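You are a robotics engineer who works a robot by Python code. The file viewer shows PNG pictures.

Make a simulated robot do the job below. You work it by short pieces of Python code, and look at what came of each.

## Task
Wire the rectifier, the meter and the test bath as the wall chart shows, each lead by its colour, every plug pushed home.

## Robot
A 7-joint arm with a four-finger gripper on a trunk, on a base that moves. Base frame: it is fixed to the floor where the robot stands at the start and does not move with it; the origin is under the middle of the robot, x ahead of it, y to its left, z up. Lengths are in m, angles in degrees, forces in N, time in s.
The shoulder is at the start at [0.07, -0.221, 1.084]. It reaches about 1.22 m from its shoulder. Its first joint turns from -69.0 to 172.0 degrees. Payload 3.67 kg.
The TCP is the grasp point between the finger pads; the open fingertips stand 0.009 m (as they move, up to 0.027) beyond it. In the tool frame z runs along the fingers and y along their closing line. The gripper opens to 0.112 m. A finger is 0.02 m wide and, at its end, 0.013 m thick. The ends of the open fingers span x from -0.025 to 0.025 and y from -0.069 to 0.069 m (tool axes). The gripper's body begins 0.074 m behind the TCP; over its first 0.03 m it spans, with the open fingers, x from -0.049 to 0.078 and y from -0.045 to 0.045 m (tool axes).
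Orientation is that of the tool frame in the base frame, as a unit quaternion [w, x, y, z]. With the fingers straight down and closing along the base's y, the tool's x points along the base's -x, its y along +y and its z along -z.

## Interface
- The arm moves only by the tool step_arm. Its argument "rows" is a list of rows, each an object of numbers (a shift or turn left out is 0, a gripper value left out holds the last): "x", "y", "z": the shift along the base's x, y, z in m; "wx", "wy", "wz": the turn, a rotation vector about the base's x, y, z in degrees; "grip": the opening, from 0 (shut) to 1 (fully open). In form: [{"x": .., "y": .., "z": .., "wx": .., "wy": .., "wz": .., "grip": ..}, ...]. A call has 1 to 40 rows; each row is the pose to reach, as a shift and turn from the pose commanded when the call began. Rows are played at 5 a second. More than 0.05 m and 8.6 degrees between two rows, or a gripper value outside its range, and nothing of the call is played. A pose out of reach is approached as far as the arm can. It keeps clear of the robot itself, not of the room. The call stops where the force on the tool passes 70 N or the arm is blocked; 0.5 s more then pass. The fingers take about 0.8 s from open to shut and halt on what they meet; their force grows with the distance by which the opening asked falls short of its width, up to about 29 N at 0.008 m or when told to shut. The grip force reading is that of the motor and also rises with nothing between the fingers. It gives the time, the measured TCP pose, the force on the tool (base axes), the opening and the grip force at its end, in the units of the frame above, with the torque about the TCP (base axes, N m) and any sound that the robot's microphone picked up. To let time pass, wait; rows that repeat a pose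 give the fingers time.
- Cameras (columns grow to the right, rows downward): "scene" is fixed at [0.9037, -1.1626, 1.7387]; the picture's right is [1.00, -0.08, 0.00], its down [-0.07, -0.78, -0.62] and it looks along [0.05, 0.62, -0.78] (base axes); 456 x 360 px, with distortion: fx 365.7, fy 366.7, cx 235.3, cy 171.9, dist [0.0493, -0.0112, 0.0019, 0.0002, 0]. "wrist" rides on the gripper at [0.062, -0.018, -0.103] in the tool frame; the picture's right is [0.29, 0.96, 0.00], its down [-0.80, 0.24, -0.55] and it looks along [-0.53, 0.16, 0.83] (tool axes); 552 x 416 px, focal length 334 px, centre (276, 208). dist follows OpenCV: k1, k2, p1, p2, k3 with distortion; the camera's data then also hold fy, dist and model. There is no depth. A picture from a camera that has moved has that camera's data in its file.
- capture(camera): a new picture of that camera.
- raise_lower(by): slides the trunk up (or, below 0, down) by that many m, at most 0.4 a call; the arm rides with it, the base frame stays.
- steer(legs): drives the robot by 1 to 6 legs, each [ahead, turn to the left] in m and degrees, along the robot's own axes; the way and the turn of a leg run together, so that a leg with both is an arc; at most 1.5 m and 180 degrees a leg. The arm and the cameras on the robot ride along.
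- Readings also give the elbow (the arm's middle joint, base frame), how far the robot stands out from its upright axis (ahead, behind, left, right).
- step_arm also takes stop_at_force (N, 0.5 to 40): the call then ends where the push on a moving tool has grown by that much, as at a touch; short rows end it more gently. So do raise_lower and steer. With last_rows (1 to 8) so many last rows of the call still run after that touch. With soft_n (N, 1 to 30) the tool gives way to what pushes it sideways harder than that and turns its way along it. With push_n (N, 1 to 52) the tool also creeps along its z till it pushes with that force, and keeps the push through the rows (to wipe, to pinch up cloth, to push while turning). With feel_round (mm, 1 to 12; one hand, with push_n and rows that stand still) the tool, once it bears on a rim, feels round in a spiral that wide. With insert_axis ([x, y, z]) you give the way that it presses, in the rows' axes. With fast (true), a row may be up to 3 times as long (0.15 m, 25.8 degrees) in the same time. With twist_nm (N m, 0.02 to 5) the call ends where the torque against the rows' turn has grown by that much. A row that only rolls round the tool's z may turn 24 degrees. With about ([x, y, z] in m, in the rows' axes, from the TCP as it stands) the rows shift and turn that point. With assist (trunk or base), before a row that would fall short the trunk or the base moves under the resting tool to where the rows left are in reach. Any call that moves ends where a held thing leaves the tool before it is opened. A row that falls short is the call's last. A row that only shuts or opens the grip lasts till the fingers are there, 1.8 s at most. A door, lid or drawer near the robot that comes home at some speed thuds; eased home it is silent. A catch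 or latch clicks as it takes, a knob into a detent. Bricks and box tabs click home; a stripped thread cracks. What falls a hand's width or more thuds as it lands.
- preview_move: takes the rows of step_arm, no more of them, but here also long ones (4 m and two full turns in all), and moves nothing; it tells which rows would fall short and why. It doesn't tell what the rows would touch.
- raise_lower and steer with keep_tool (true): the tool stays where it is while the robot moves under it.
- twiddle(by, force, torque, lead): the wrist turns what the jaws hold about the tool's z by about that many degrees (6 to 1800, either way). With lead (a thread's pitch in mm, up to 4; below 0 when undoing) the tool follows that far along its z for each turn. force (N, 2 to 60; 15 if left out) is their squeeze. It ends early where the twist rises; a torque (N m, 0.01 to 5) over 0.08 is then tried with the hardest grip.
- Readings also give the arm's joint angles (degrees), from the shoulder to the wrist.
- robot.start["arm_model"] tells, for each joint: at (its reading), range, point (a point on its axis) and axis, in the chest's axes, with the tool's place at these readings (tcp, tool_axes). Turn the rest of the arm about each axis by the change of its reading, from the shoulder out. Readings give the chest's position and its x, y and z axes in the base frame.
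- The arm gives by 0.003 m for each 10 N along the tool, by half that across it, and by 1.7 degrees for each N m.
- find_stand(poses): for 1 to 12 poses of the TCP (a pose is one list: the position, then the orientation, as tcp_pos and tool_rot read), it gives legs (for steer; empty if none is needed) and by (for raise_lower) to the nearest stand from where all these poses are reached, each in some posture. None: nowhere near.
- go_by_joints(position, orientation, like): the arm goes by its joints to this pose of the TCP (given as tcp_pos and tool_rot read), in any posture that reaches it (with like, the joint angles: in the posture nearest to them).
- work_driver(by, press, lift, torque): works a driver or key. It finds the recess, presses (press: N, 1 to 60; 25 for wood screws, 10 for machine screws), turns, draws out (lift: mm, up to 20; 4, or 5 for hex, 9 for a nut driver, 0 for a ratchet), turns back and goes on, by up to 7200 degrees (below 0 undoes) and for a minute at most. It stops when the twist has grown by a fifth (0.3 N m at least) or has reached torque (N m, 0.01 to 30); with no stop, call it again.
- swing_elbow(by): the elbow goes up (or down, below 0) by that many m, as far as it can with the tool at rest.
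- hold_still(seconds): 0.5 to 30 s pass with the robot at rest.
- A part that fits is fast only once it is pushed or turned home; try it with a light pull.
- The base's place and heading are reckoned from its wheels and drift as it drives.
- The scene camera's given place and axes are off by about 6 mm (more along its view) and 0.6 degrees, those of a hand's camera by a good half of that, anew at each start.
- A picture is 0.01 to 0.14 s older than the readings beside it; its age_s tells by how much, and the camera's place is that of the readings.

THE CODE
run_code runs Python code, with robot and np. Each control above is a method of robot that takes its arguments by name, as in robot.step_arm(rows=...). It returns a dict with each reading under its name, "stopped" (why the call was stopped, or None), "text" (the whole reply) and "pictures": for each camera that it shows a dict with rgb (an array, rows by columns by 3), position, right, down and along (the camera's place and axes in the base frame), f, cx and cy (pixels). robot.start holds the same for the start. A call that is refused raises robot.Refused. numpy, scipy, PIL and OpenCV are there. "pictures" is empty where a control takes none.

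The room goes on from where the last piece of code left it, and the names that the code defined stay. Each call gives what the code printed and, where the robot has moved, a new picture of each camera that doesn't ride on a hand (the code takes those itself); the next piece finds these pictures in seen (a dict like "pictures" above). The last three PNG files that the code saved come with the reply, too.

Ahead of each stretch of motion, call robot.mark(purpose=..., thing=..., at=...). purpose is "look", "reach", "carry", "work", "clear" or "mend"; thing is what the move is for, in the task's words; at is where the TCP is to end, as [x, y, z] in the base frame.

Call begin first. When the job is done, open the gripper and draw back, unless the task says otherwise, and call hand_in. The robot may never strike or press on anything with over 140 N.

Request:
begin()

```text
The code runs in /workdir/runs/start0.
time_s: 0.0
tcp_pos: [0.5489, -0.4879, 1.1327]
tool_rot: [0.0, 0.0, 1.0, 0.0]
force: [-0.4, 0.8, -1.6]
moment: [-0.02, 0.01, -0.03]
gripper_width: 0.1119
finger_force: 0.1
joint angles: [169.6, 2.2, -30.9, 113.5, 4.2, -56.5, -33.2]
elbow: [0.1963, -0.259, 1.5891]
trunk travel left (down, up): [-0.532, 0.308]
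robot x, y, heading: [-0.0019, 0.0007, -0.0]
stands out: [0.616, 0.28, 0.3, 0.567]
chest position: [0.0008, -0.0012, 1.083]
chest axes: [[1.0, 0.0, -0.0001], [0.0, 1.0, 0.0004], [0.0001, -0.0004, 1.0]]
at 0 s; pictures: scene
```

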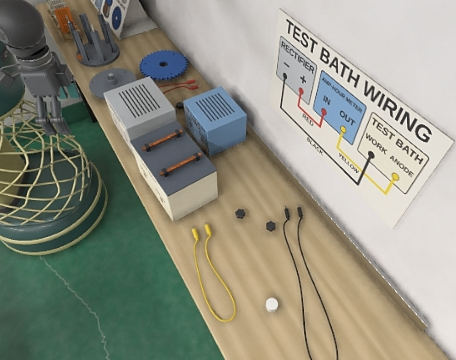

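```python
from PIL import Image
import json
print(robot.start.keys())
print(robot.start['arm_model'])
s=robot.capture(camera='scene'); w=robot.capture(camera='wrist')
print(w['text'])
for k,v in w['pictures']['wrist'].items():
    if k!='rgb': print(k,v)
for k,v in s['pictures']['scene'].items():
    if k!='rgb': print(k,v)
Image.fromarray(s['pictures']['scene']['rgb']).resize((1368,1080),Image.LANCZOS).save('s.png')
Image.fromarray(w['pictures']['wrist']['rgb']).resize((1104,832),Image.LANCZOS).save('w.png')
```

```text
dict_keys(['stopped', 'text', 'time_s', 'tcp_pos', 'tool_rot', 'force', 'moment', 'gripper_width', 'finger_force', 'joint angles', 'elbow', 'trunk travel left (down, up)', 'robot x, y, heading', 'stands out', 'chest position', 'chest axes', 'pictures', 'arm_model'])
{'at': [169.6, 2.18, -30.95, 113.47, 4.18, -56.55, -33.15], 'range': [[-66.0, 170.0], [-23.0, 147.0], [-147.0, 147.0], [2.0, 144.0], [-164.0, 164.0], [-115.0, 115.0], [-172.0, 172.0]], 'point': [[0.0699, -0.1357, 0.0001], [0.0699, -0.2211, 0.0002], [0.098, -0.2269, 0.1535], [0.1944, -0.2594, 0.5049], [0.32, -0.3383, 0.4507], [0.548, -0.4873, 0.2709], [0.548, -0.4873, 0.2159]], 'axis': [[0.0, -1.0, 0.0004], [0.9836, -0.0001, -0.1805], [0.1803, -0.0377, 0.9829], [0.5117, 0.857, -0.061], [0.6987, -0.4564, -0.5509], [-0.5468, -0.8373, 0.0002], [0.0003, -0.0004, -1.0]], 'slides': [False, False, False, False, False, False, False], 'tcp': [0.5481, -0.4874, 0.0494], 'tool_axes': [[-1.0, -0.0001, -0.0003], [-0.0001, 1.0, -0.0004], [0.0003, -0.0004, -1.0]]}
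taken
position [ 0.4857 -0.5082  1.2359]
right [-2.871e-01  9.579e-01  5.000e-04]
down [0.7987 0.239  0.5523]
along [ 0.529   0.159  -0.8336]
f 333.9
cx 276.0
cy 208.0
age_s 0.05
position [ 0.9037 -1.1626  1.7387]
right [ 0.9965 -0.0833  0.    ]
down [-0.0652 -0.7808 -0.6214]
along [ 0.0517  0.6193 -0.7835]
f 365.7
cx 235.3
cy 171.9
fy 366.7
dist [ 0.0493 -0.0112  0.0019  0.0002  0.    ]
model radial
age_s 0.044
at 0 s; pictures: s.png, w.png
```

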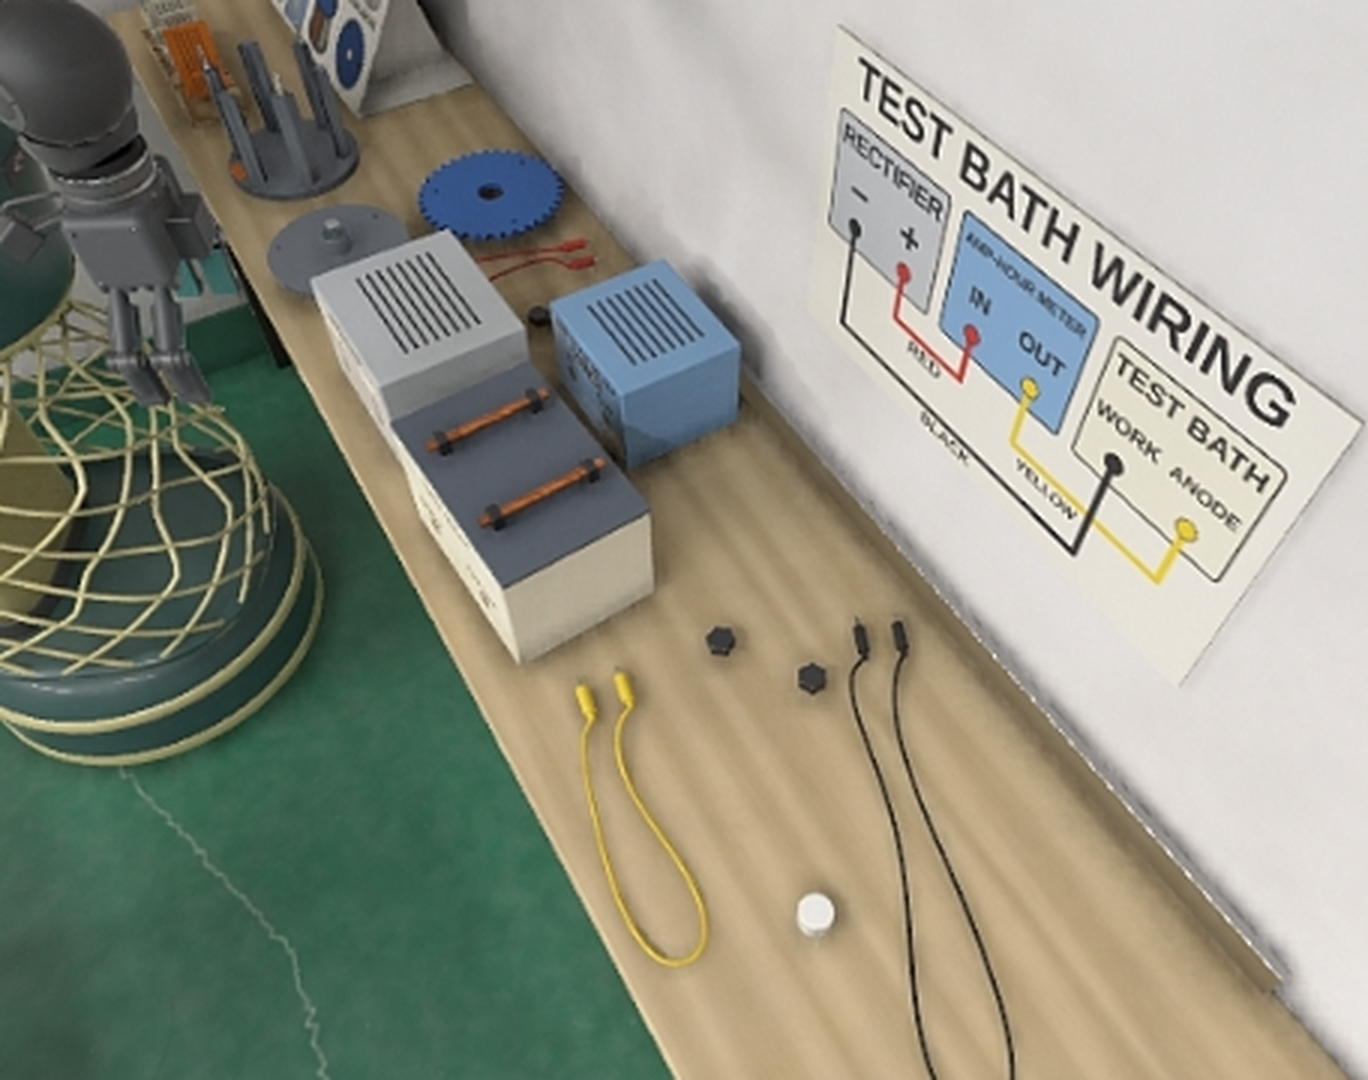

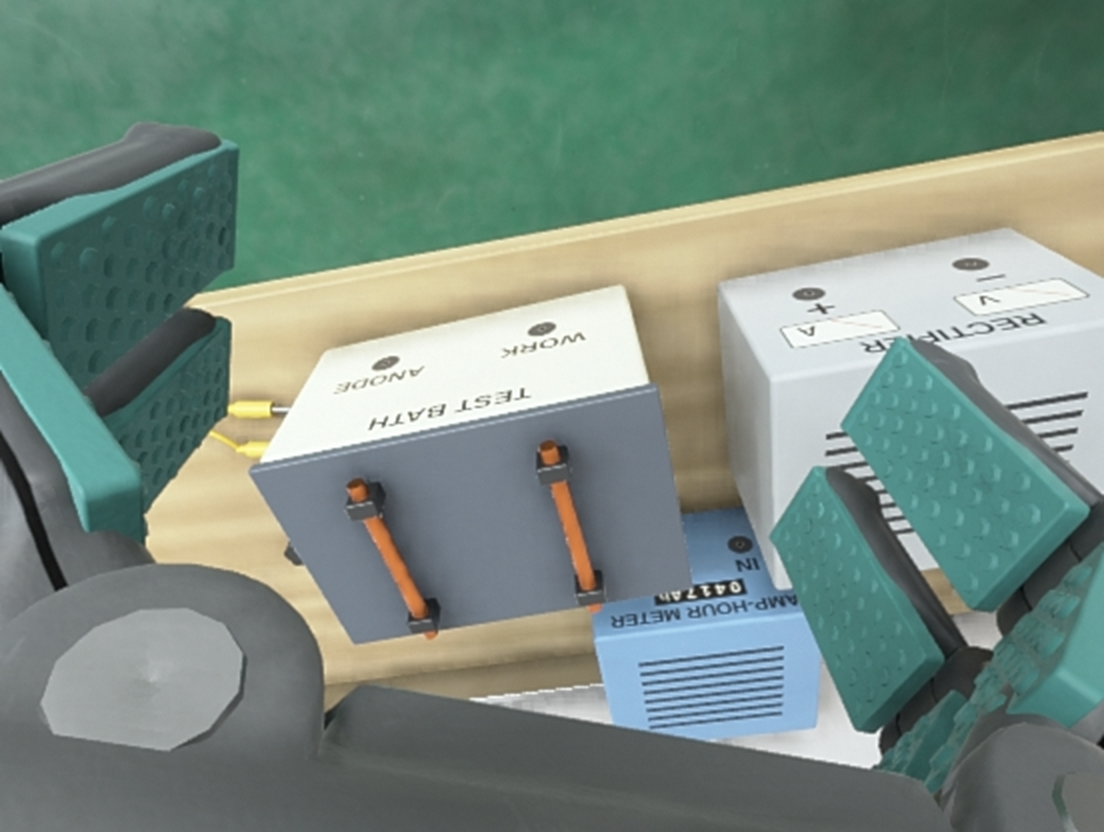

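```python
import cv2
from scipy.spatial.transform import Rotation as Rot
S0=s['pictures']['scene']; W0=w['pictures']['wrist']
def ray(c,u,v):
    fx=c['f']; fy=c.get('fy',fx)
    if 'dist' in c and c['dist'] is not None:
        K=np.array([[fx,0,c['cx']],[0,fy,c['cy']],[0,0,1.]])
        x,y=cv2.undistortPoints(np.array([[[u,v]]],float),K,np.array(c['dist'],float))[0,0]
    else:
        x=(u-c['cx'])/fx; y=(v-c['cy'])/fy
    d=np.array(c['along'])+x*np.array(c['right'])+y*np.array(c['down'])
    return np.array(c['position'],float), d/np.linalg.norm(d)
def proj(c,P):
    P=np.array(P,float)-np.array(c['position'])
    z=P@np.array(c['along']); x=P@np.array(c['right'])/z; y=P@np.array(c['down'])/z
    fx=c['f']; fy=c.get('fy',fx)
    if 'dist' in c and c['dist'] is not None:
        k1,k2,p1,p2,k3=c['dist']; r2=x*x+y*y
        f=1+k1*r2+k2*r2*r2+k3*r2**3
        x,y=x*f+2*p1*x*y+p2*(r2+2*x*x), y*f+p1*(r2+2*y*y)+2*p2*x*y
    return np.array([c['cx']+fx*x,c['cy']+fy*y])
def tri(obs):
    A=np.zeros((3,3));b=np.zeros(3);rs=[]
    for c,u,v in obs:
        o,d=ray(c,u,v);M=np.eye(3)-np.outer(d,d);A+=M;b+=M@o;rs.append((o,M))
    P=np.linalg.solve(A,b)
    return P,[round(float(np.linalg.norm(M@(P-o))),4) for o,M in rs]
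def onz(c,u,v,z):
    o,d=ray(c,u,v); return o+d*(z-o[2])/d[2]
def crop(c,u0,v0,u1,v1,k,name,grid=10):
    im=Image.fromarray(c['rgb']).crop((u0,v0,u1,v1)).resize(((u1-u0)*k,(v1-v0)*k),Image.BICUBIC)
    a=np.array(im)
    if grid:
      for u in range((u0//grid+1)*grid,u1,grid):
        x=int((u-u0+.5)*k); cv2.line(a,(x,0),(x,8),(255,0,0),1)
        if u%(2*grid)==0: cv2.putText(a,str(u),(x-12,20),0,0.4,(255,0,0),1)
      for v in range((v0//grid+1)*grid,v1,grid):
        y=int((v-v0+.5)*k); cv2.line(a,(0,y),(8,y),(255,0,0),1)
        if v%(2*grid)==0: cv2.putText(a,str(v),(10,y+4),0,0.4,(255,0,0),1)
    Image.fromarray(a).save(name)
np.set_printoptions(precision=4,suppress=True)
sp=lambda x,y:(S0,x/3-.33,y/3-.33)
wp=lambda x,y:(W0,x/2-.25,y/2-.25)
pairs={'bath top FL':((391,423),(657,386)),'bath top FR':((503,586),(250,466)),'bath top BR':((651,511),(353,644)),'bath top BL':((530,361),(692,590)),
'bath bot FR':((521,662),(326,351)),'rect top FR':((380,390),(771,378)),'meter top FR':((625,393),(599,638)),'meter top BR':((739,343),(617,736)),'meter top BL':((664,259),(816,728)),'rod1':((432,444),(549,450)),'rod2':((484,520),(357,490)),'yel1':((584,698),(250,409))}
for k,(a,b) in pairs.items(): print(k,*tri([sp(*a),wp(*b)]))
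crop(S0,90,60,270,240,6,'s.png')
```

```text
bath top FL [ 0.6493 -0.3958  0.9369] [0.01, 0.01]
bath top FR [ 0.7648 -0.6002  0.9373] [0.0089, 0.0089]
bath top BR [ 0.9023 -0.5254  0.9379] [0.006, 0.006]
bath top BL [ 0.7874 -0.3163  0.9359] [0.008, 0.008]
bath bot FR [ 0.762  -0.5955  0.8014] [0.0092, 0.0092]
rect top FR [ 0.6314 -0.335   0.925 ] [0.0084, 0.0084]
meter top FR [ 0.8834 -0.3464  0.91  ] [0.009, 0.009]
meter top BR [ 1.0104 -0.2839  0.9084] [0.0124, 0.0124]
meter top BL [ 0.9393 -0.1306  0.911 ] [0.0077, 0.0077]
rod1 [ 0.6954 -0.4417  0.9522] [0.0101, 0.0101]
rod2 [ 0.7492 -0.5377  0.9541] [0.0081, 0.0081]
yel1 [ 0.8241 -0.6445  0.809 ] [0.0086, 0.0086]
at 0 s; pictures: s.png
```

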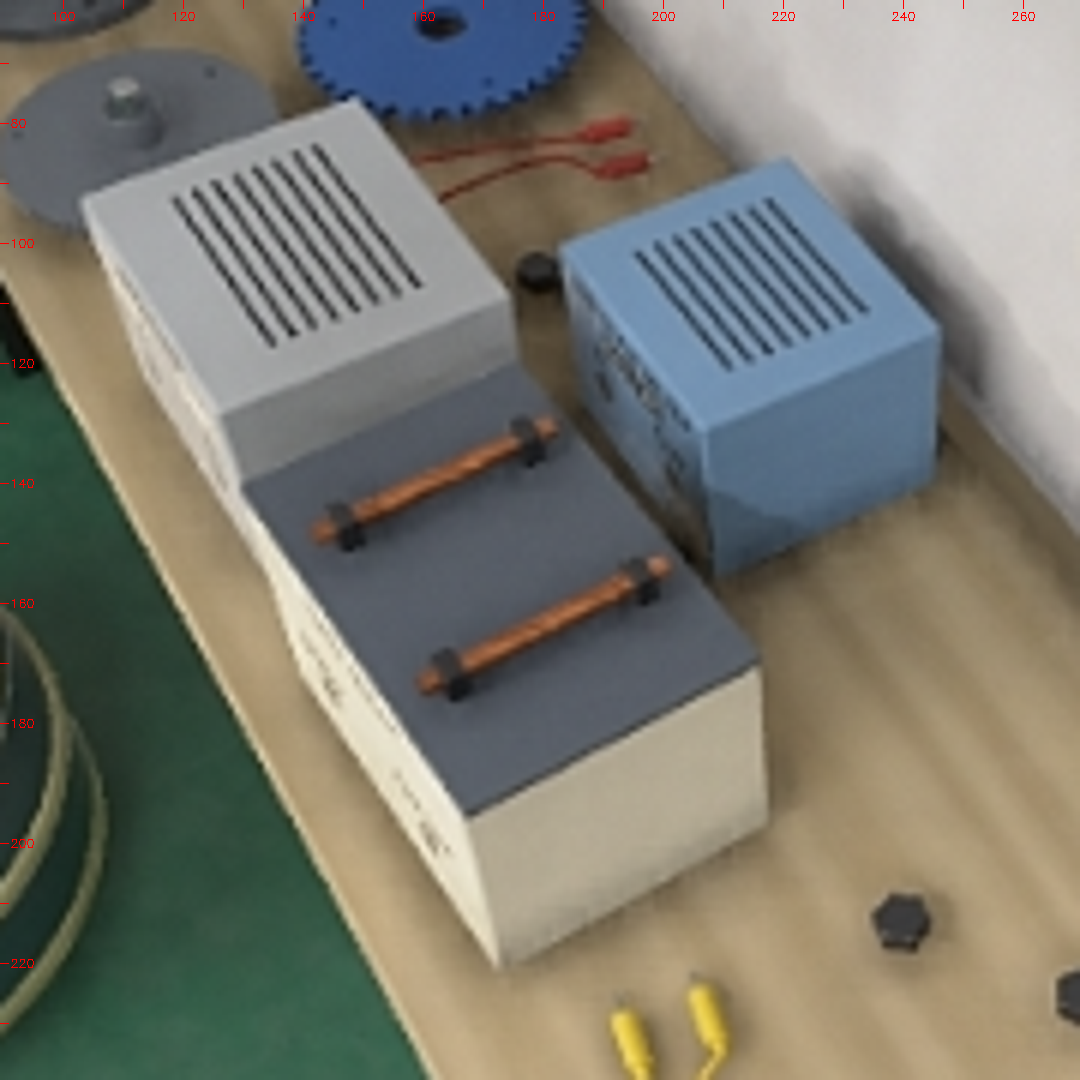

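```python
ZT=0.80
e1=onz(*sp(300,365),ZT); e2=onz(*sp(675,1078),ZT); print(e1,e2, np.degrees(np.arctan2(*(e2-e1)[[1,0]])))
e1w=onz(*wp(190,298),ZT); e2w=onz(*wp(1100,135),ZT); print(e1w,e2w, np.degrees(np.arctan2(*(e1w-e2w)[[1,0]])))
b1=onz(*sp(470,85),ZT); b2=onz(*sp(1270,990),ZT); print(b1,b2,np.degrees(np.arctan2(*(b2-b1)[[1,0]])))
pts={'rect TFL':(313,279,.925),'rect TFR':(380,390,.925),'rect TBR':(525,327,.925),'rect TBL':(448,230,.925),
'meter TFL':(551,304,.91),'meter TFR':(625,393,.91),'meter TBR':(739,343,.91),'meter TBL':(664,259,.91),'meter bFR':(629,466,.8),
'bath TFL':(391,423,.937),'bath TFR':(503,586,.937),'bath TBR':(651,511,.937),'bath TBL':(530,361,.937),
'y1':(585,700,.808),'y2':(624,687,.808),'yloop':(675,963,.803),'k1':(861,640,.808),'k2':(899,636,.808),'kend':(930,1078,.803),'kend2':(1012,1078,.803),'r1':(573,245,.808),'r2':(581,263,.808),'rw':(480,260,.803),'rw2':(492,280,.803),
'knob1':(720,640,.815),'knob2':(812,678,.815),'knob3':(539,315,.815),'white':(815,912,.85),'blue':(490,192,.81),'grey':(335,250,.81)}
th=np.radians(24.5); N=np.array([np.cos(th),np.sin(th),0]); L=np.array([-np.sin(th),np.cos(th),0])
PP={}
for k,(u,v,z) in pts.items():
    P=onz(*sp(u,v),z); PP[k]=P; print(k,P,'n,l=',round(P@N,3),round(P@L,3))
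print(e1@N,e2@N,e1w@N,e2w@N,b1@N,b2@N)
def ortho(c,z,n0,n1,l0,l1,res=0.001):
    nn,ll=np.meshgrid(np.arange(n1,n0,-res),np.arange(l1,l0,-res),indexing='ij')
    P=nn[...,None]*N+ll[...,None]*L+np.array([0,0,z])
    uv=proj(c,P.reshape(-1,3))
    return cv2.remap(c['rgb'],uv[0].reshape(nn.shape).astype('f4'),uv[1].reshape(nn.shape).astype('f4'),cv2.INTER_CUBIC)
Image.fromarray(ortho(S0,.805,.3,1.0,-1.6,0.1,0.00125)).save('s.png')
Image.fromarray(ortho(S0,.925,.3,1.0,-1.1,-.2,0.001)).save('s2.png')
```

```text
[ 0.4916 -0.1446  0.8   ] [ 0.8954 -0.9664  0.8   ] -63.834111009790426
[ 0.7398 -0.6969  0.8   ] [ 0.4681 -0.1632  0.8   ] -63.020948742371445
[0.6671 0.4701 0.8   ] [ 1.3755 -0.9389  0.8   ] -63.30697670195761
rect TFL [ 0.5413 -0.1402  0.925 ] n,l= 0.434 -0.352
rect TFR [ 0.6335 -0.3243  0.925 ] n,l= 0.442 -0.558
rect TBR [ 0.7811 -0.2394  0.925 ] n,l= 0.611 -0.542
rect TBL [ 0.6874 -0.062   0.925 ] n,l= 0.6 -0.341
meter TFL [ 0.8075 -0.1861  0.91  ] n,l= 0.658 -0.504
meter TFR [ 0.8859 -0.3343  0.91  ] n,l= 0.668 -0.672
meter TBR [ 1.0139 -0.2678  0.91  ] n,l= 0.812 -0.664
meter TBL [ 0.9401 -0.117   0.91  ] n,l= 0.807 -0.496
meter bFR [ 0.8838 -0.3404  0.8   ] n,l= 0.663 -0.676
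bath TFL [ 0.6529 -0.3841  0.937 ] n,l= 0.435 -0.62
bath TFR [ 0.77   -0.5917  0.937 ] n,l= 0.455 -0.858
bath TBR [ 0.905  -0.5178  0.937 ] n,l= 0.609 -0.846
bath TBL [ 0.789  -0.3062  0.937 ] n,l= 0.591 -0.606
y1 [ 0.8307 -0.6391  0.808 ] n,l= 0.491 -0.926
y2 [ 0.8682 -0.6282  0.808 ] n,l= 0.53 -0.932
yloop [ 0.9008 -0.8836  0.803 ] n,l= 0.453 -1.178
k1 [ 1.1046 -0.5949  0.808 ] n,l= 0.758 -0.999
k2 [ 1.143  -0.5933  0.808 ] n,l= 0.794 -1.014
kend [ 1.0903 -0.9826  0.803 ] n,l= 0.585 -1.346
kend2 [ 1.1528 -0.9872  0.803 ] n,l= 0.64 -1.376
r1 [0.8247 0.0509 0.808 ] n,l= 0.772 -0.296
r2 [0.8348 0.0124 0.808 ] n,l= 0.765 -0.335
rw [0.7009 0.0355 0.803 ] n,l= 0.653 -0.258
rw2 [ 0.7182 -0.0067  0.803 ] n,l= 0.651 -0.304
knob1 [ 0.9647 -0.5877  0.815 ] n,l= 0.634 -0.935
knob2 [ 1.0489 -0.6374  0.815 ] n,l= 0.69 -1.015
knob3 [ 0.7816 -0.0938  0.815 ] n,l= 0.672 -0.409
white [ 1.015  -0.8681  0.85  ] n,l= 0.564 -1.211
blue [0.7101 0.1748 0.81  ] n,l= 0.719 -0.135
grey [0.5109 0.0619 0.81  ] n,l= 0.491 -0.156
0.3873768361266423 0.4139950868034786 0.3841503207627065 0.35824927846101096 0.8019649778812022 0.8623127309789259
at 0 s; pictures: s.png, s2.png
```

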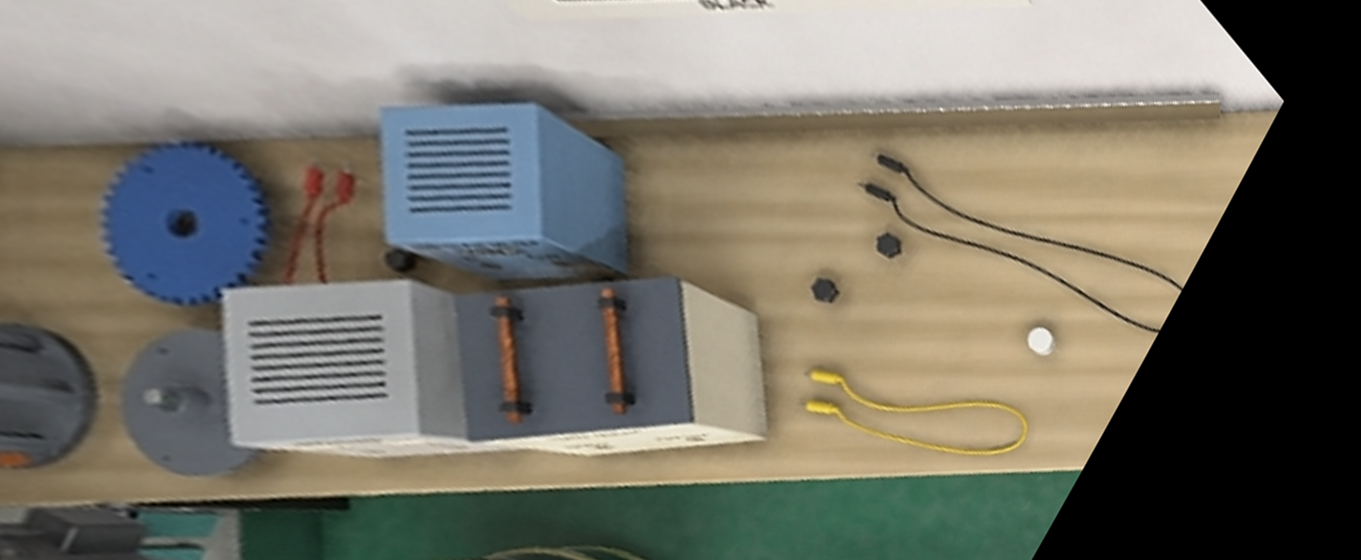

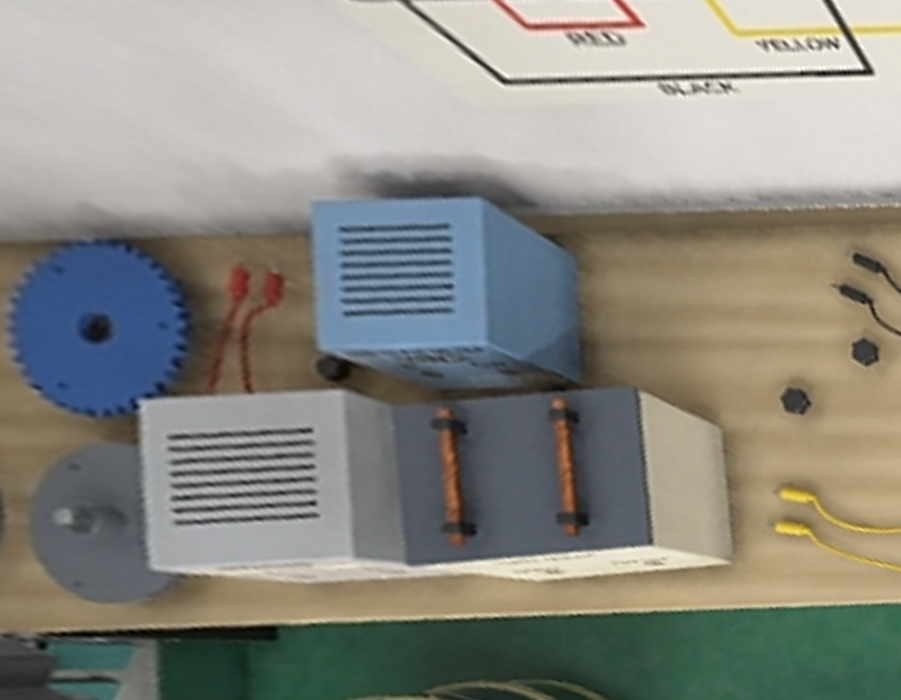

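```python
def avgcap(cam,n=8):
    cs=[robot.capture(camera=cam)['pictures'][cam] for i in range(n)]
    c=dict(cs[-1]); c['rgb']=np.mean([x['rgb'].astype(float) for x in cs],0).round().astype('u1'); return c
S0=avgcap('scene'); W0=avgcap('wrist')
crop(W0,270,220,430,380,7,'a.png')
crop(W0,100,100,552,260,3,'b.png')
crop(S0,0,20,100,150,9,'c.png')
```

```text
at 0 s; pictures: a.png, b.png, c.png
```

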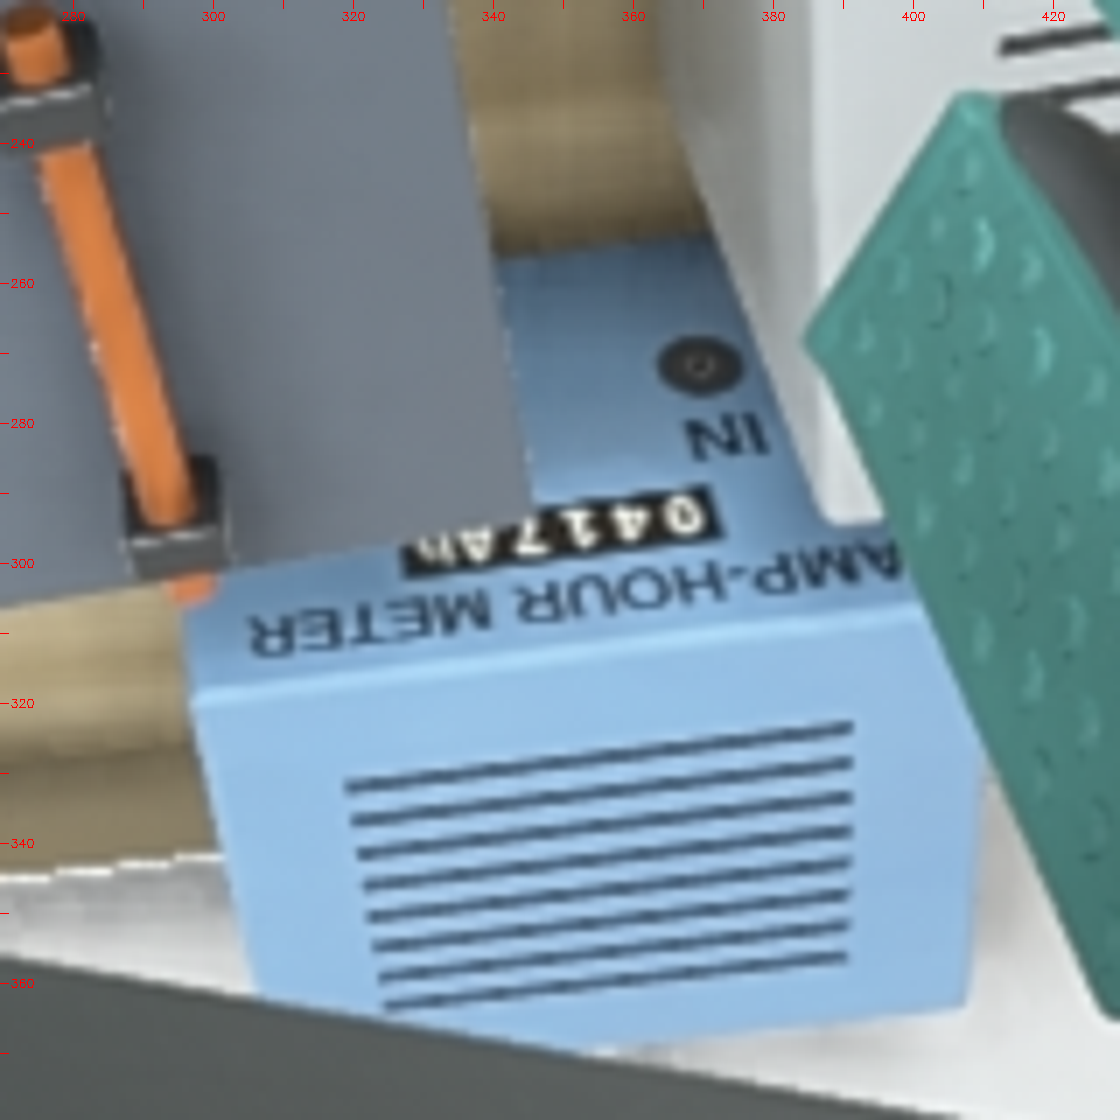

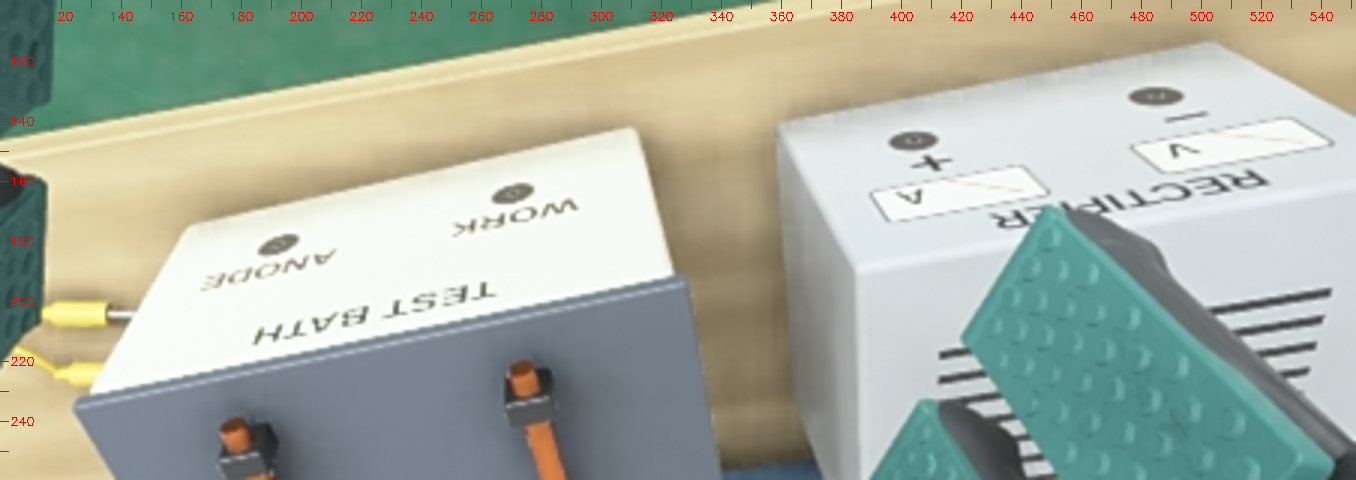

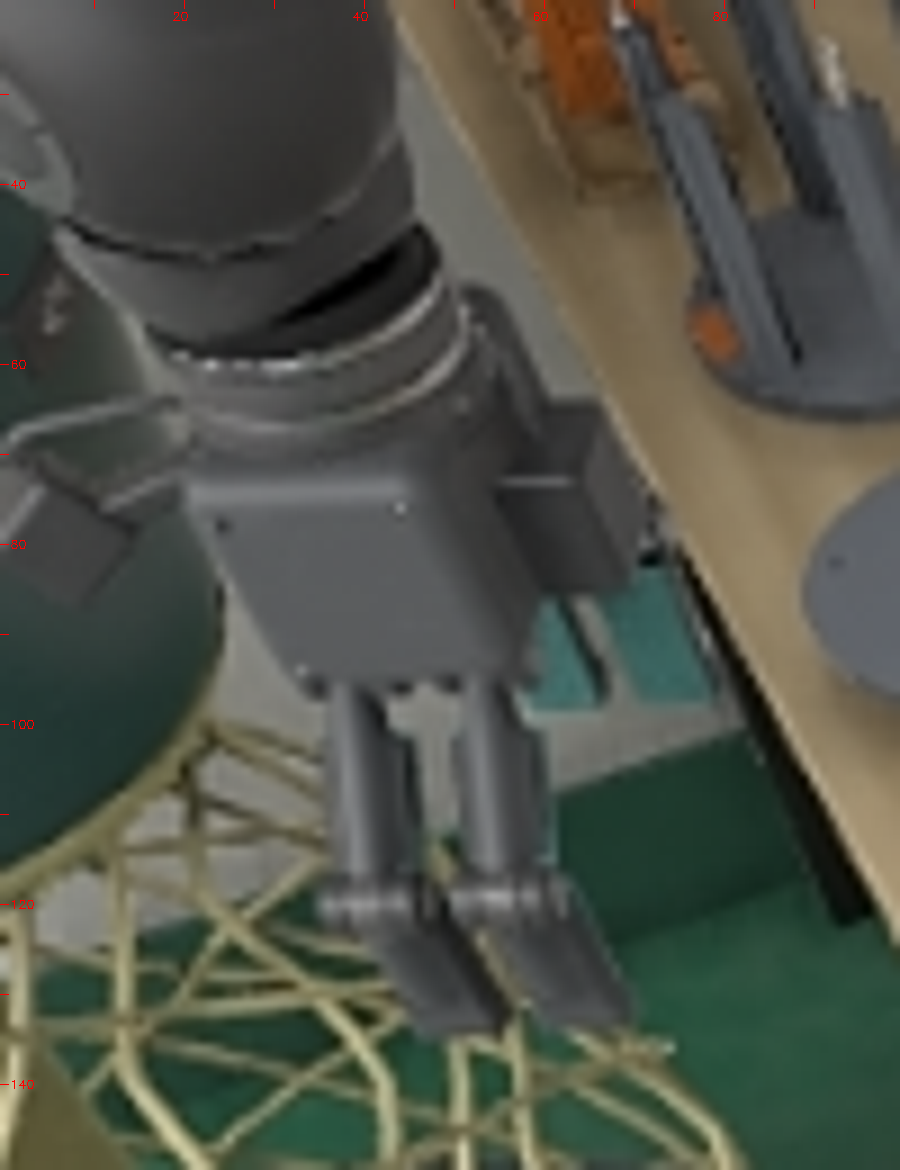

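```python
from scipy.optimize import least_squares
def quat2R(q): return Rot.from_quat([q[1],q[2],q[3],q[0]]).as_matrix()
def R2quat(R):
    q=Rot.from_matrix(R).as_quat(); return [float(q[3]),float(q[0]),float(q[1]),float(q[2])]
def corr(c,p):
    c=dict(c); M=np.array([c['right'],c['down'],c['along']]).T
    U,_,Vt=np.linalg.svd(M); M=U@Vt
    c['position']=np.array(c['position'])+M@p[:3]
    M=M@Rot.from_rotvec(p[3:6]).as_matrix()
    c['right'],c['down'],c['along']=M.T; return c
# box: front centre x,y, yaw, w, d, h, socket half spacing, socket height
def bpt(b,zt,name):
    x,y,yaw,wd,d,h,sx,sz=b
    n=np.array([np.cos(yaw),np.sin(yaw),0]); l=np.array([-n[1],n[0],0]); o=np.array([x,y,zt]); Z=np.array([0,0,1.])
    if name=='sL': return o+l*sx+Z*sz
    if name=='sR': return o-l*sx+Z*sz
    e=0.002 if name[0]=='l' else 0
    return o+Z*(0 if name[0]=='b' else h)+n*(d+e if name[1]=='B' else -e)+l*((wd/2+e) if name[2]=='L' else -(wd/2+e))
CAM={'S0':S0,'W0':W0}
OBS=[('W0','bath','bFL',310.5,141.8),('W0','bath','bFR',161.8,174.8),('W0','bath','lFR',123.8,234.8),('W0','bath','lFL',328.2,193.2),('W0','bath','lBL',346.2,293.4),('W0','bath','lBR',176.3,321.8),
('W0','rect','bFR',358.8,140.5),('W0','rect','bFL',503.8,113.5),('W0','rect','tFR',385.8,190.2),('W0','rect','tBR',387.5,294.6),
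('W0','bath','sR',192.2,180.8),('W0','bath','sL',270.5,164.2),('W0','rect','sR',403.8,146.5),('W0','rect','sL',484.8,131.5),
('W0','meter','tFR',296.9,319.5),('W0','meter','tBL',407.8,363.2),('W0','meter','sL',369.5,271.6),
('S0','rect','tFL',103.2,92.8),('S0','rect','tFR',126.3,129),('S0','rect','tBR',175,109),('S0','rect','tBL',148.8,75.8),
('S0','meter','tFL',182.7,100.8),('S0','meter','tFR',207.7,131.3),('S0','meter','tBR',246.5,114),('S0','meter','tBL',220.7,85.5),('S0','meter','bFR',208.8,156.2),('S0','meter','bBR',245.5,139.2),
('S0','bath','lFL',129.7,140.3),('S0','bath','lFR',167.3,195.8),('S0','bath','lBR',216.7,169.8),('S0','bath','lBL',176,120),('S0','bath','bFR',173,220.8),('S0','bath','bBR',217.5,196.7),
('S0','meter','sL',190,123.7),('S0','meter','sR',202,139.8),('S0','bath','sR',161.5,199.5),('S0','bath','sL',145.3,175.3)]
BI={'rect':0,'meter':1,'bath':2}
x0=np.r_[np.zeros(12),.8, .587,-.232,.47,.2,.17,.125,.05,.04, .846,-.26,.48,.17,.15,.11,.04,.04, .71,-.49,.51,.235,.15,.137,.06,.04]
def res(x):
    cs={k:corr(c,x[:6] if k[0]=='S' else x[6:12]) for k,c in CAM.items()}
    r=[proj(cs[c],bpt(x[13+8*BI[b]:21+8*BI[b]],x[12],n))-[u,v] for c,b,n,u,v in OBS]
    return np.r_[np.ravel(r)/0.6,x[:3]/[.004,.004,.008],x[3:6]/np.radians(.45),x[6:9]/.0025,x[9:12]/np.radians(.25)]
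sol=least_squares(res,x0); X=sol.x
print(X[:3],np.degrees(X[3:6]),X[6:9],np.degrees(X[9:12]),X[12]); print(np.abs(sol.fun[:-12]).max()*.6,np.std(sol.fun[:-12])*.6)
th=np.radians(27); N=np.array([np.cos(th),np.sin(th),0]); L=np.array([-np.sin(th),np.cos(th),0]); Z=np.array([0,0,1.])
nl=lambda P:np.array([np.dot(P,N),np.dot(P,L),P[2]])
for b,i in BI.items():
    bb=X[13+8*i:21+8*i]; print(b,bb,np.degrees(bb[2]))
    for n in ['tFL','tFR','tBL','tBR','sL','sR']: print('  ',n,bpt(bb,X[12],n),nl(bpt(bb,X[12],n)))
Sc=corr(S0,X[:6])
for k,(u,v,z) in pts.items():
    if k[0] in 'ykrwgb' and ' ' not in k:
        P=onz(Sc,u/3-.33,v/3-.33,z-.8+X[12]); print(k,P,nl(P))
print(nl(onz(Sc,100,121.3,X[12])),nl(onz(Sc,224.7,359,X[12])))
crop(S0,180,195,320,260,9,'a.png')
crop(S0,150,65,210,115,14,'b.png')
```

```text
[-0.0035 -0.001  -0.0087] [-0.7278 -0.0269 -0.4013] [-0.0003  0.0006  0.0015] [-0.0574  0.3971  0.1853] 0.7871586638230242
1.7513324025510997 0.49183228061750495
rect [ 0.5808 -0.2525  0.4891  0.1975  0.1675  0.1379  0.0503  0.0448] 28.02619298395353
   tFL [ 0.5344 -0.1653  0.9251] [ 0.4011 -0.3899  0.9251]
   tFR [ 0.6272 -0.3396  0.9251] [ 0.4047 -0.5874  0.9251]
   tBL [ 0.6822 -0.0866  0.9251] [ 0.5686 -0.3869  0.9251]
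   tBR [ 0.7751 -0.261   0.9251] [ 0.5721 -0.5844  0.9251]
   sL [ 0.5572 -0.208   0.8319] [ 0.402  -0.4383  0.8319]
   sR [ 0.6045 -0.2969  0.8319] [ 0.4038 -0.5389  0.8319]
meter [ 0.8376 -0.2817  0.4834  0.1668  0.1499  0.1234  0.043   0.0478] 27.695807363777256
   tFL [ 0.7988 -0.2078  0.9105] [ 0.6174 -0.5478  0.9105]
   tFR [ 0.8763 -0.3555  0.9105] [ 0.6194 -0.7146  0.9105]
   tBL [ 0.9315 -0.1382  0.9105] [ 0.7673 -0.546   0.9105]
   tBR [ 1.009  -0.2858  0.9105] [ 0.7693 -0.7128  0.9105]
   sL [ 0.8176 -0.2436  0.8349] [ 0.6179 -0.5882  0.8349]
   sR [ 0.8575 -0.3197  0.8349] [ 0.6189 -0.6742  0.8349]
bath [ 0.7053 -0.5021  0.5243  0.2309  0.1541  0.1462  0.0552  0.0441] 30.04267213652569
   tFL [ 0.6475 -0.4022  0.9334] [ 0.3943 -0.6523  0.9334]
   tFR [ 0.7631 -0.6021  0.9334] [ 0.4066 -0.8829  0.9334]
   tBL [ 0.7808 -0.325   0.9334] [ 0.5482 -0.6441  0.9334]
   tBR [ 0.8965 -0.5249  0.9334] [ 0.5604 -0.8747  0.9334]
   sL [ 0.6776 -0.4543  0.8312] [ 0.3975 -0.7124  0.8312]
   sR [ 0.7329 -0.5499  0.8312] [ 0.4034 -0.8227  0.8312]
y1 [ 0.8255 -0.6487  0.7952] [ 0.441  -0.9528  0.7952]
y2 [ 0.8635 -0.6375  0.7952] [ 0.48   -0.9601  0.7952]
yloop [ 0.898  -0.8954  0.7902] [ 0.3937 -1.2055  0.7902]
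k1 [ 1.1031 -0.6022  0.7952] [ 0.7095 -1.0373  0.7952]
k2 [ 1.1421 -0.6003  0.7952] [ 0.7451 -1.0534  0.7952]
kend [ 1.0919 -0.9947  0.7902] [ 0.5213 -1.382   0.7902]
kend2 [ 1.1557 -0.999   0.7902] [ 0.5762 -1.4148  0.7902]
r1 [0.8162 0.0393 0.7952] [ 0.7451 -0.3355  0.7952]
r2 [0.8266 0.0014 0.7952] [ 0.7372 -0.374   0.7952]
rw [0.692  0.0229 0.7902] [ 0.627  -0.2938  0.7902]
rw2 [ 0.7095 -0.0187  0.7902] [ 0.6237 -0.3387  0.7902]
knob1 [ 0.9611 -0.5959  0.8022] [ 0.5858 -0.9673  0.8022]
knob2 [ 1.0469 -0.6453  0.8022] [ 0.6398 -1.0503  0.8022]
knob3 [ 0.7735 -0.1041  0.8022] [ 0.6419 -0.4439  0.8022]
white [ 1.0142 -0.878   0.8372] [ 0.505  -1.2428  0.8372]
blue [0.7009 0.1604 0.7972] [ 0.6973 -0.1752  0.7972]
grey [0.5014 0.0472 0.7972] [ 0.4682 -0.1855  0.7972]
[ 0.3592 -0.3596  0.7872] [ 0.3511 -1.2783  0.7872]
at 0 s; pictures: a.png, b.png
```

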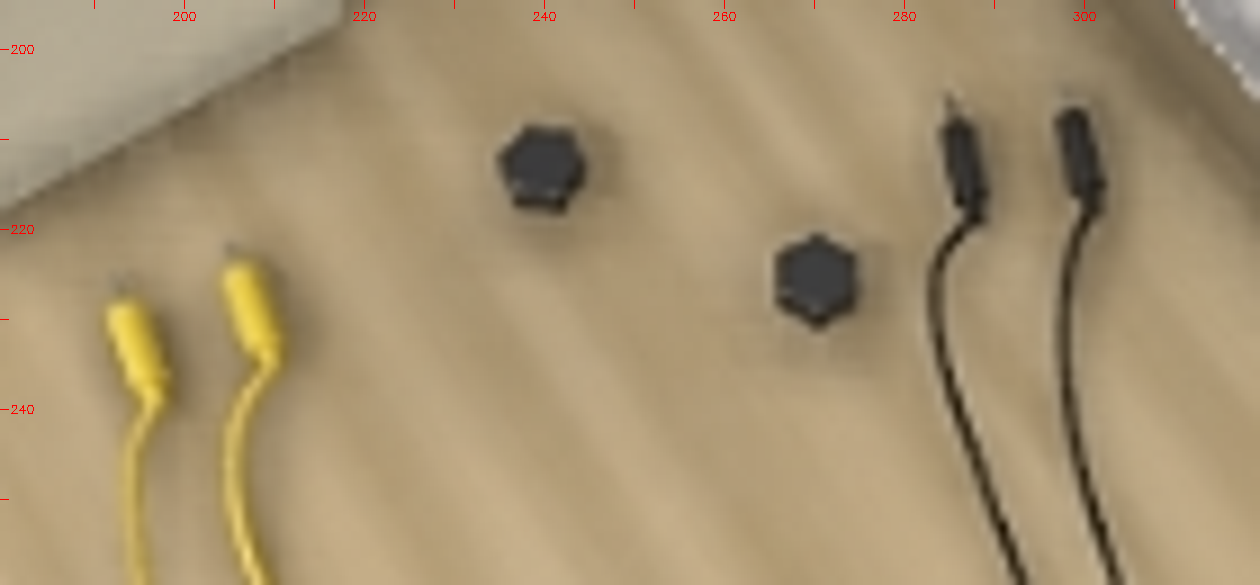

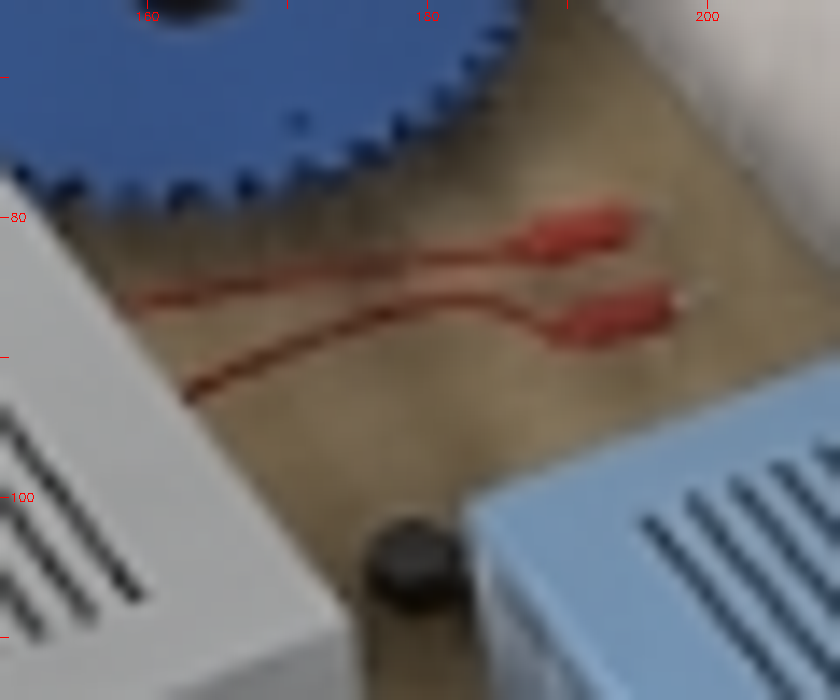

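```python
T0=np.array(robot.start['tcp_pos']); R0=quat2R(robot.start['tool_rot'])
def toolplane(c,u,v,T,R,ax,val):
    o,d=ray(c,u,v); o=R.T@(o-T); d=R.T@d; return o+d*(val-o[ax])/d[ax]
cp=lambda x,y:(Sc,x/9-.5,20+y/9-.5)
for p in [(185,485),(415,482),(505,685),(295,680)]: print('body',toolplane(*cp(*p),T0,R0,1,-.045))
for yy in (-.01,-.015,-.02):
  for p in [(500,482),(572,480),(632,590),(545,597)]: print('prot',toolplane(*cp(*p),T0,R0,1,yy))
  for p in [(530,402),(595,400)]: print('protb',toolplane(*cp(*p),T0,R0,1,-yy))
for p in [(0,525),(40,480),(132,537),(82,605)]: print('cam',toolplane(*cp(*p),T0,R0,1,-.03))
for p in [(420,1035),(505,1035),(555,1030),(635,1025)]: print('tips-',toolplane(*cp(*p),T0,R0,1,-.065))
for p in [(530,712),(595,708),(645,702),(715,700)]: print('tips+',toolplane(*cp(*p),T0,R0,1,.056))
Wc=corr(W0,X[6:12])
for p in [(237,143),(236,262),(40,237),(230,318),(228,408),(143,515)]: print('padL',toolplane(Wc,p[0]/2-.5,p[1]/2-.5,T0,R0,1,-.056))
for p in [(895,338),(840,427),(1088,512),(985,610),(812,468),(770,538),(945,660),(868,732)]: print('padR',toolplane(Wc,p[0]/2-.5,p[1]/2-.5,T0,R0,1,.056))
for uv in [(0,359),(0,260),(100,359)]: print('floor',onz(Sc,*uv,0))
```

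```text
body [ 0.0244 -0.045  -0.1495]
body [-0.0234 -0.045  -0.1482]
body [-0.0208 -0.045  -0.0909]
body [ 0.0247 -0.045  -0.0948]
prot [-0.024  -0.01   -0.1217]
prot [-0.0402 -0.01   -0.1216]
prot [-0.0425 -0.01   -0.0894]
prot [-0.0218 -0.01   -0.0883]
protb [-0.0294  0.01   -0.1291]
protb [-0.0442  0.01   -0.129 ]
prot [-0.0265 -0.015  -0.1254]
prot [-0.0425 -0.015  -0.1252]
prot [-0.0448 -0.015  -0.0933]
prot [-0.0242 -0.015  -0.0922]
protb [-0.0271  0.015  -0.1255]
protb [-0.042   0.015  -0.1255]
prot [-0.0289 -0.02   -0.1291]
prot [-0.0448 -0.02   -0.1289]
prot [-0.0471 -0.02   -0.0972]
prot [-0.0267 -0.02   -0.0962]
protb [-0.0248  0.02   -0.122 ]
protb [-0.0397  0.02   -0.122 ]
cam [ 0.077  -0.03   -0.1295]
cam [ 0.0629 -0.03   -0.1411]
cam [ 0.0508 -0.03   -0.125 ]
cam [ 0.0703 -0.03   -0.1067]
tips- [ 0.0308 -0.065   0.0028]
tips- [ 0.0108 -0.065   0.0043]
tips- [-0.0018 -0.065   0.0034]
tips- [-0.0215 -0.065   0.003 ]
tips+ [0.0289 0.056  0.002 ]
tips+ [0.0115 0.056  0.0016]
tips+ [-0.0023  0.056   0.0002]
tips+ [-0.0208  0.056   0.0005]
padL [ 0.0305 -0.056  -0.0031]
padL [ 0.0119 -0.056  -0.0016]
padL [ 0.0316 -0.056  -0.0464]
padL [ 0.0027 -0.056  -0.0032]
padL [-0.0158 -0.056  -0.0026]
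padL [-0.0142 -0.056  -0.0323]
padR [0.0272 0.056  0.0061]
padR [0.0073 0.056  0.0054]
padR [ 0.0295  0.056  -0.0434]
padR [ 0.0107  0.056  -0.0427]
padR [-0.0036  0.056   0.0058]
padR [-0.023   0.056   0.0047]
padR [ 0.001   0.056  -0.0436]
padR [-0.0185  0.056  -0.0429]
floor [-0.0598 -0.7413 -0.    ]
floor [-0.203  -0.2855  0.    ]
floor [ 0.3577 -0.7809  0.    ]
at 0 s; pictures: none, as the robot has not moved
```

```python
W=lambda n,l,z: n*N+l*L+z*Z
robot.mark(purpose='reach',thing='black lead',at=[0.71,-0.92,1.13])
r=robot.steer(legs=[[0,-69.5],[0.46,0],[0,69.5]])
print(r['text'])
W1=avgcap('wrist',4)
def show(c,name='w.png',k=2): crop(c,0,0,c['rgb'].shape[1],c['rgb'].shape[0],k,name,grid=20)
show(W1)
```

```text
time_s: 9.1
tcp_pos: [0.7352, -0.8997, 1.1319]
tool_rot: [0.0, -0.018, 1.0, 0.0]
force: [-0.2, 0.4, -0.2]
moment: [-0.02, 0.03, 0.02]
gripper_width: 0.1119
finger_force: 0.1
joint angles: [169.6, 2.2, -30.9, 113.4, 4.1, -56.6, -33.1]
elbow: [0.3723, -0.6846, 1.5897]
trunk travel left (down, up): [-0.532, 0.308]
robot x, y, heading: [0.1709, -0.428, 2.0]
stands out: [0.617, 0.28, 0.3, 0.566]
chest position: [0.1689, -0.4314, 1.0842]
chest axes: [[0.9993, 0.0361, -0.0002], [-0.0361, 0.9993, 0.0003], [0.0002, -0.0003, 1.0]]
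at 9 s; pictures: scene, w.png
```

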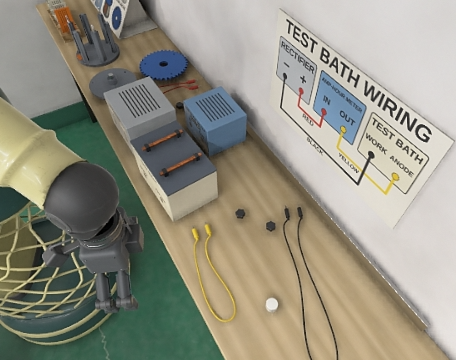

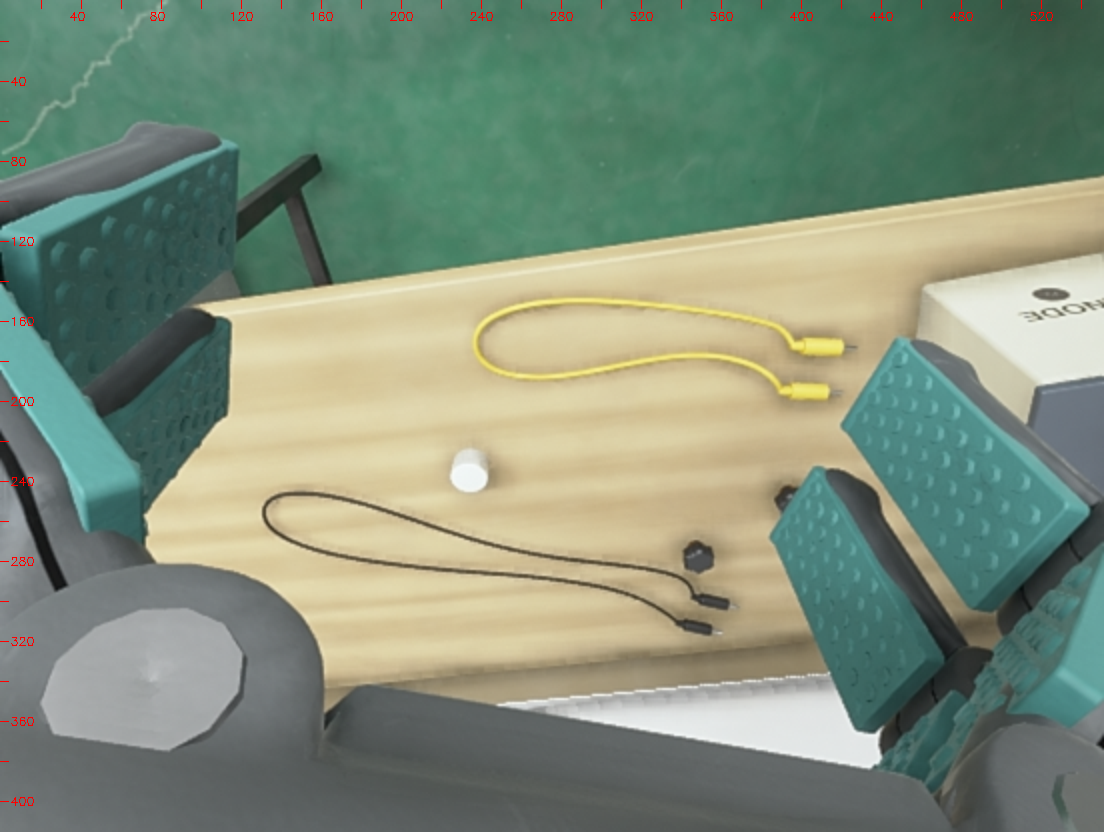

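```python
ST=r
S1=avgcap('scene')
crop(W1,380,120,552,220,8,'a.png')
crop(W1,320,255,390,330,14,'b.png')
crop(S1,60,200,160,320,9,'c.png')
```

```text
at 9 s; pictures: a.png, b.png, c.png
```

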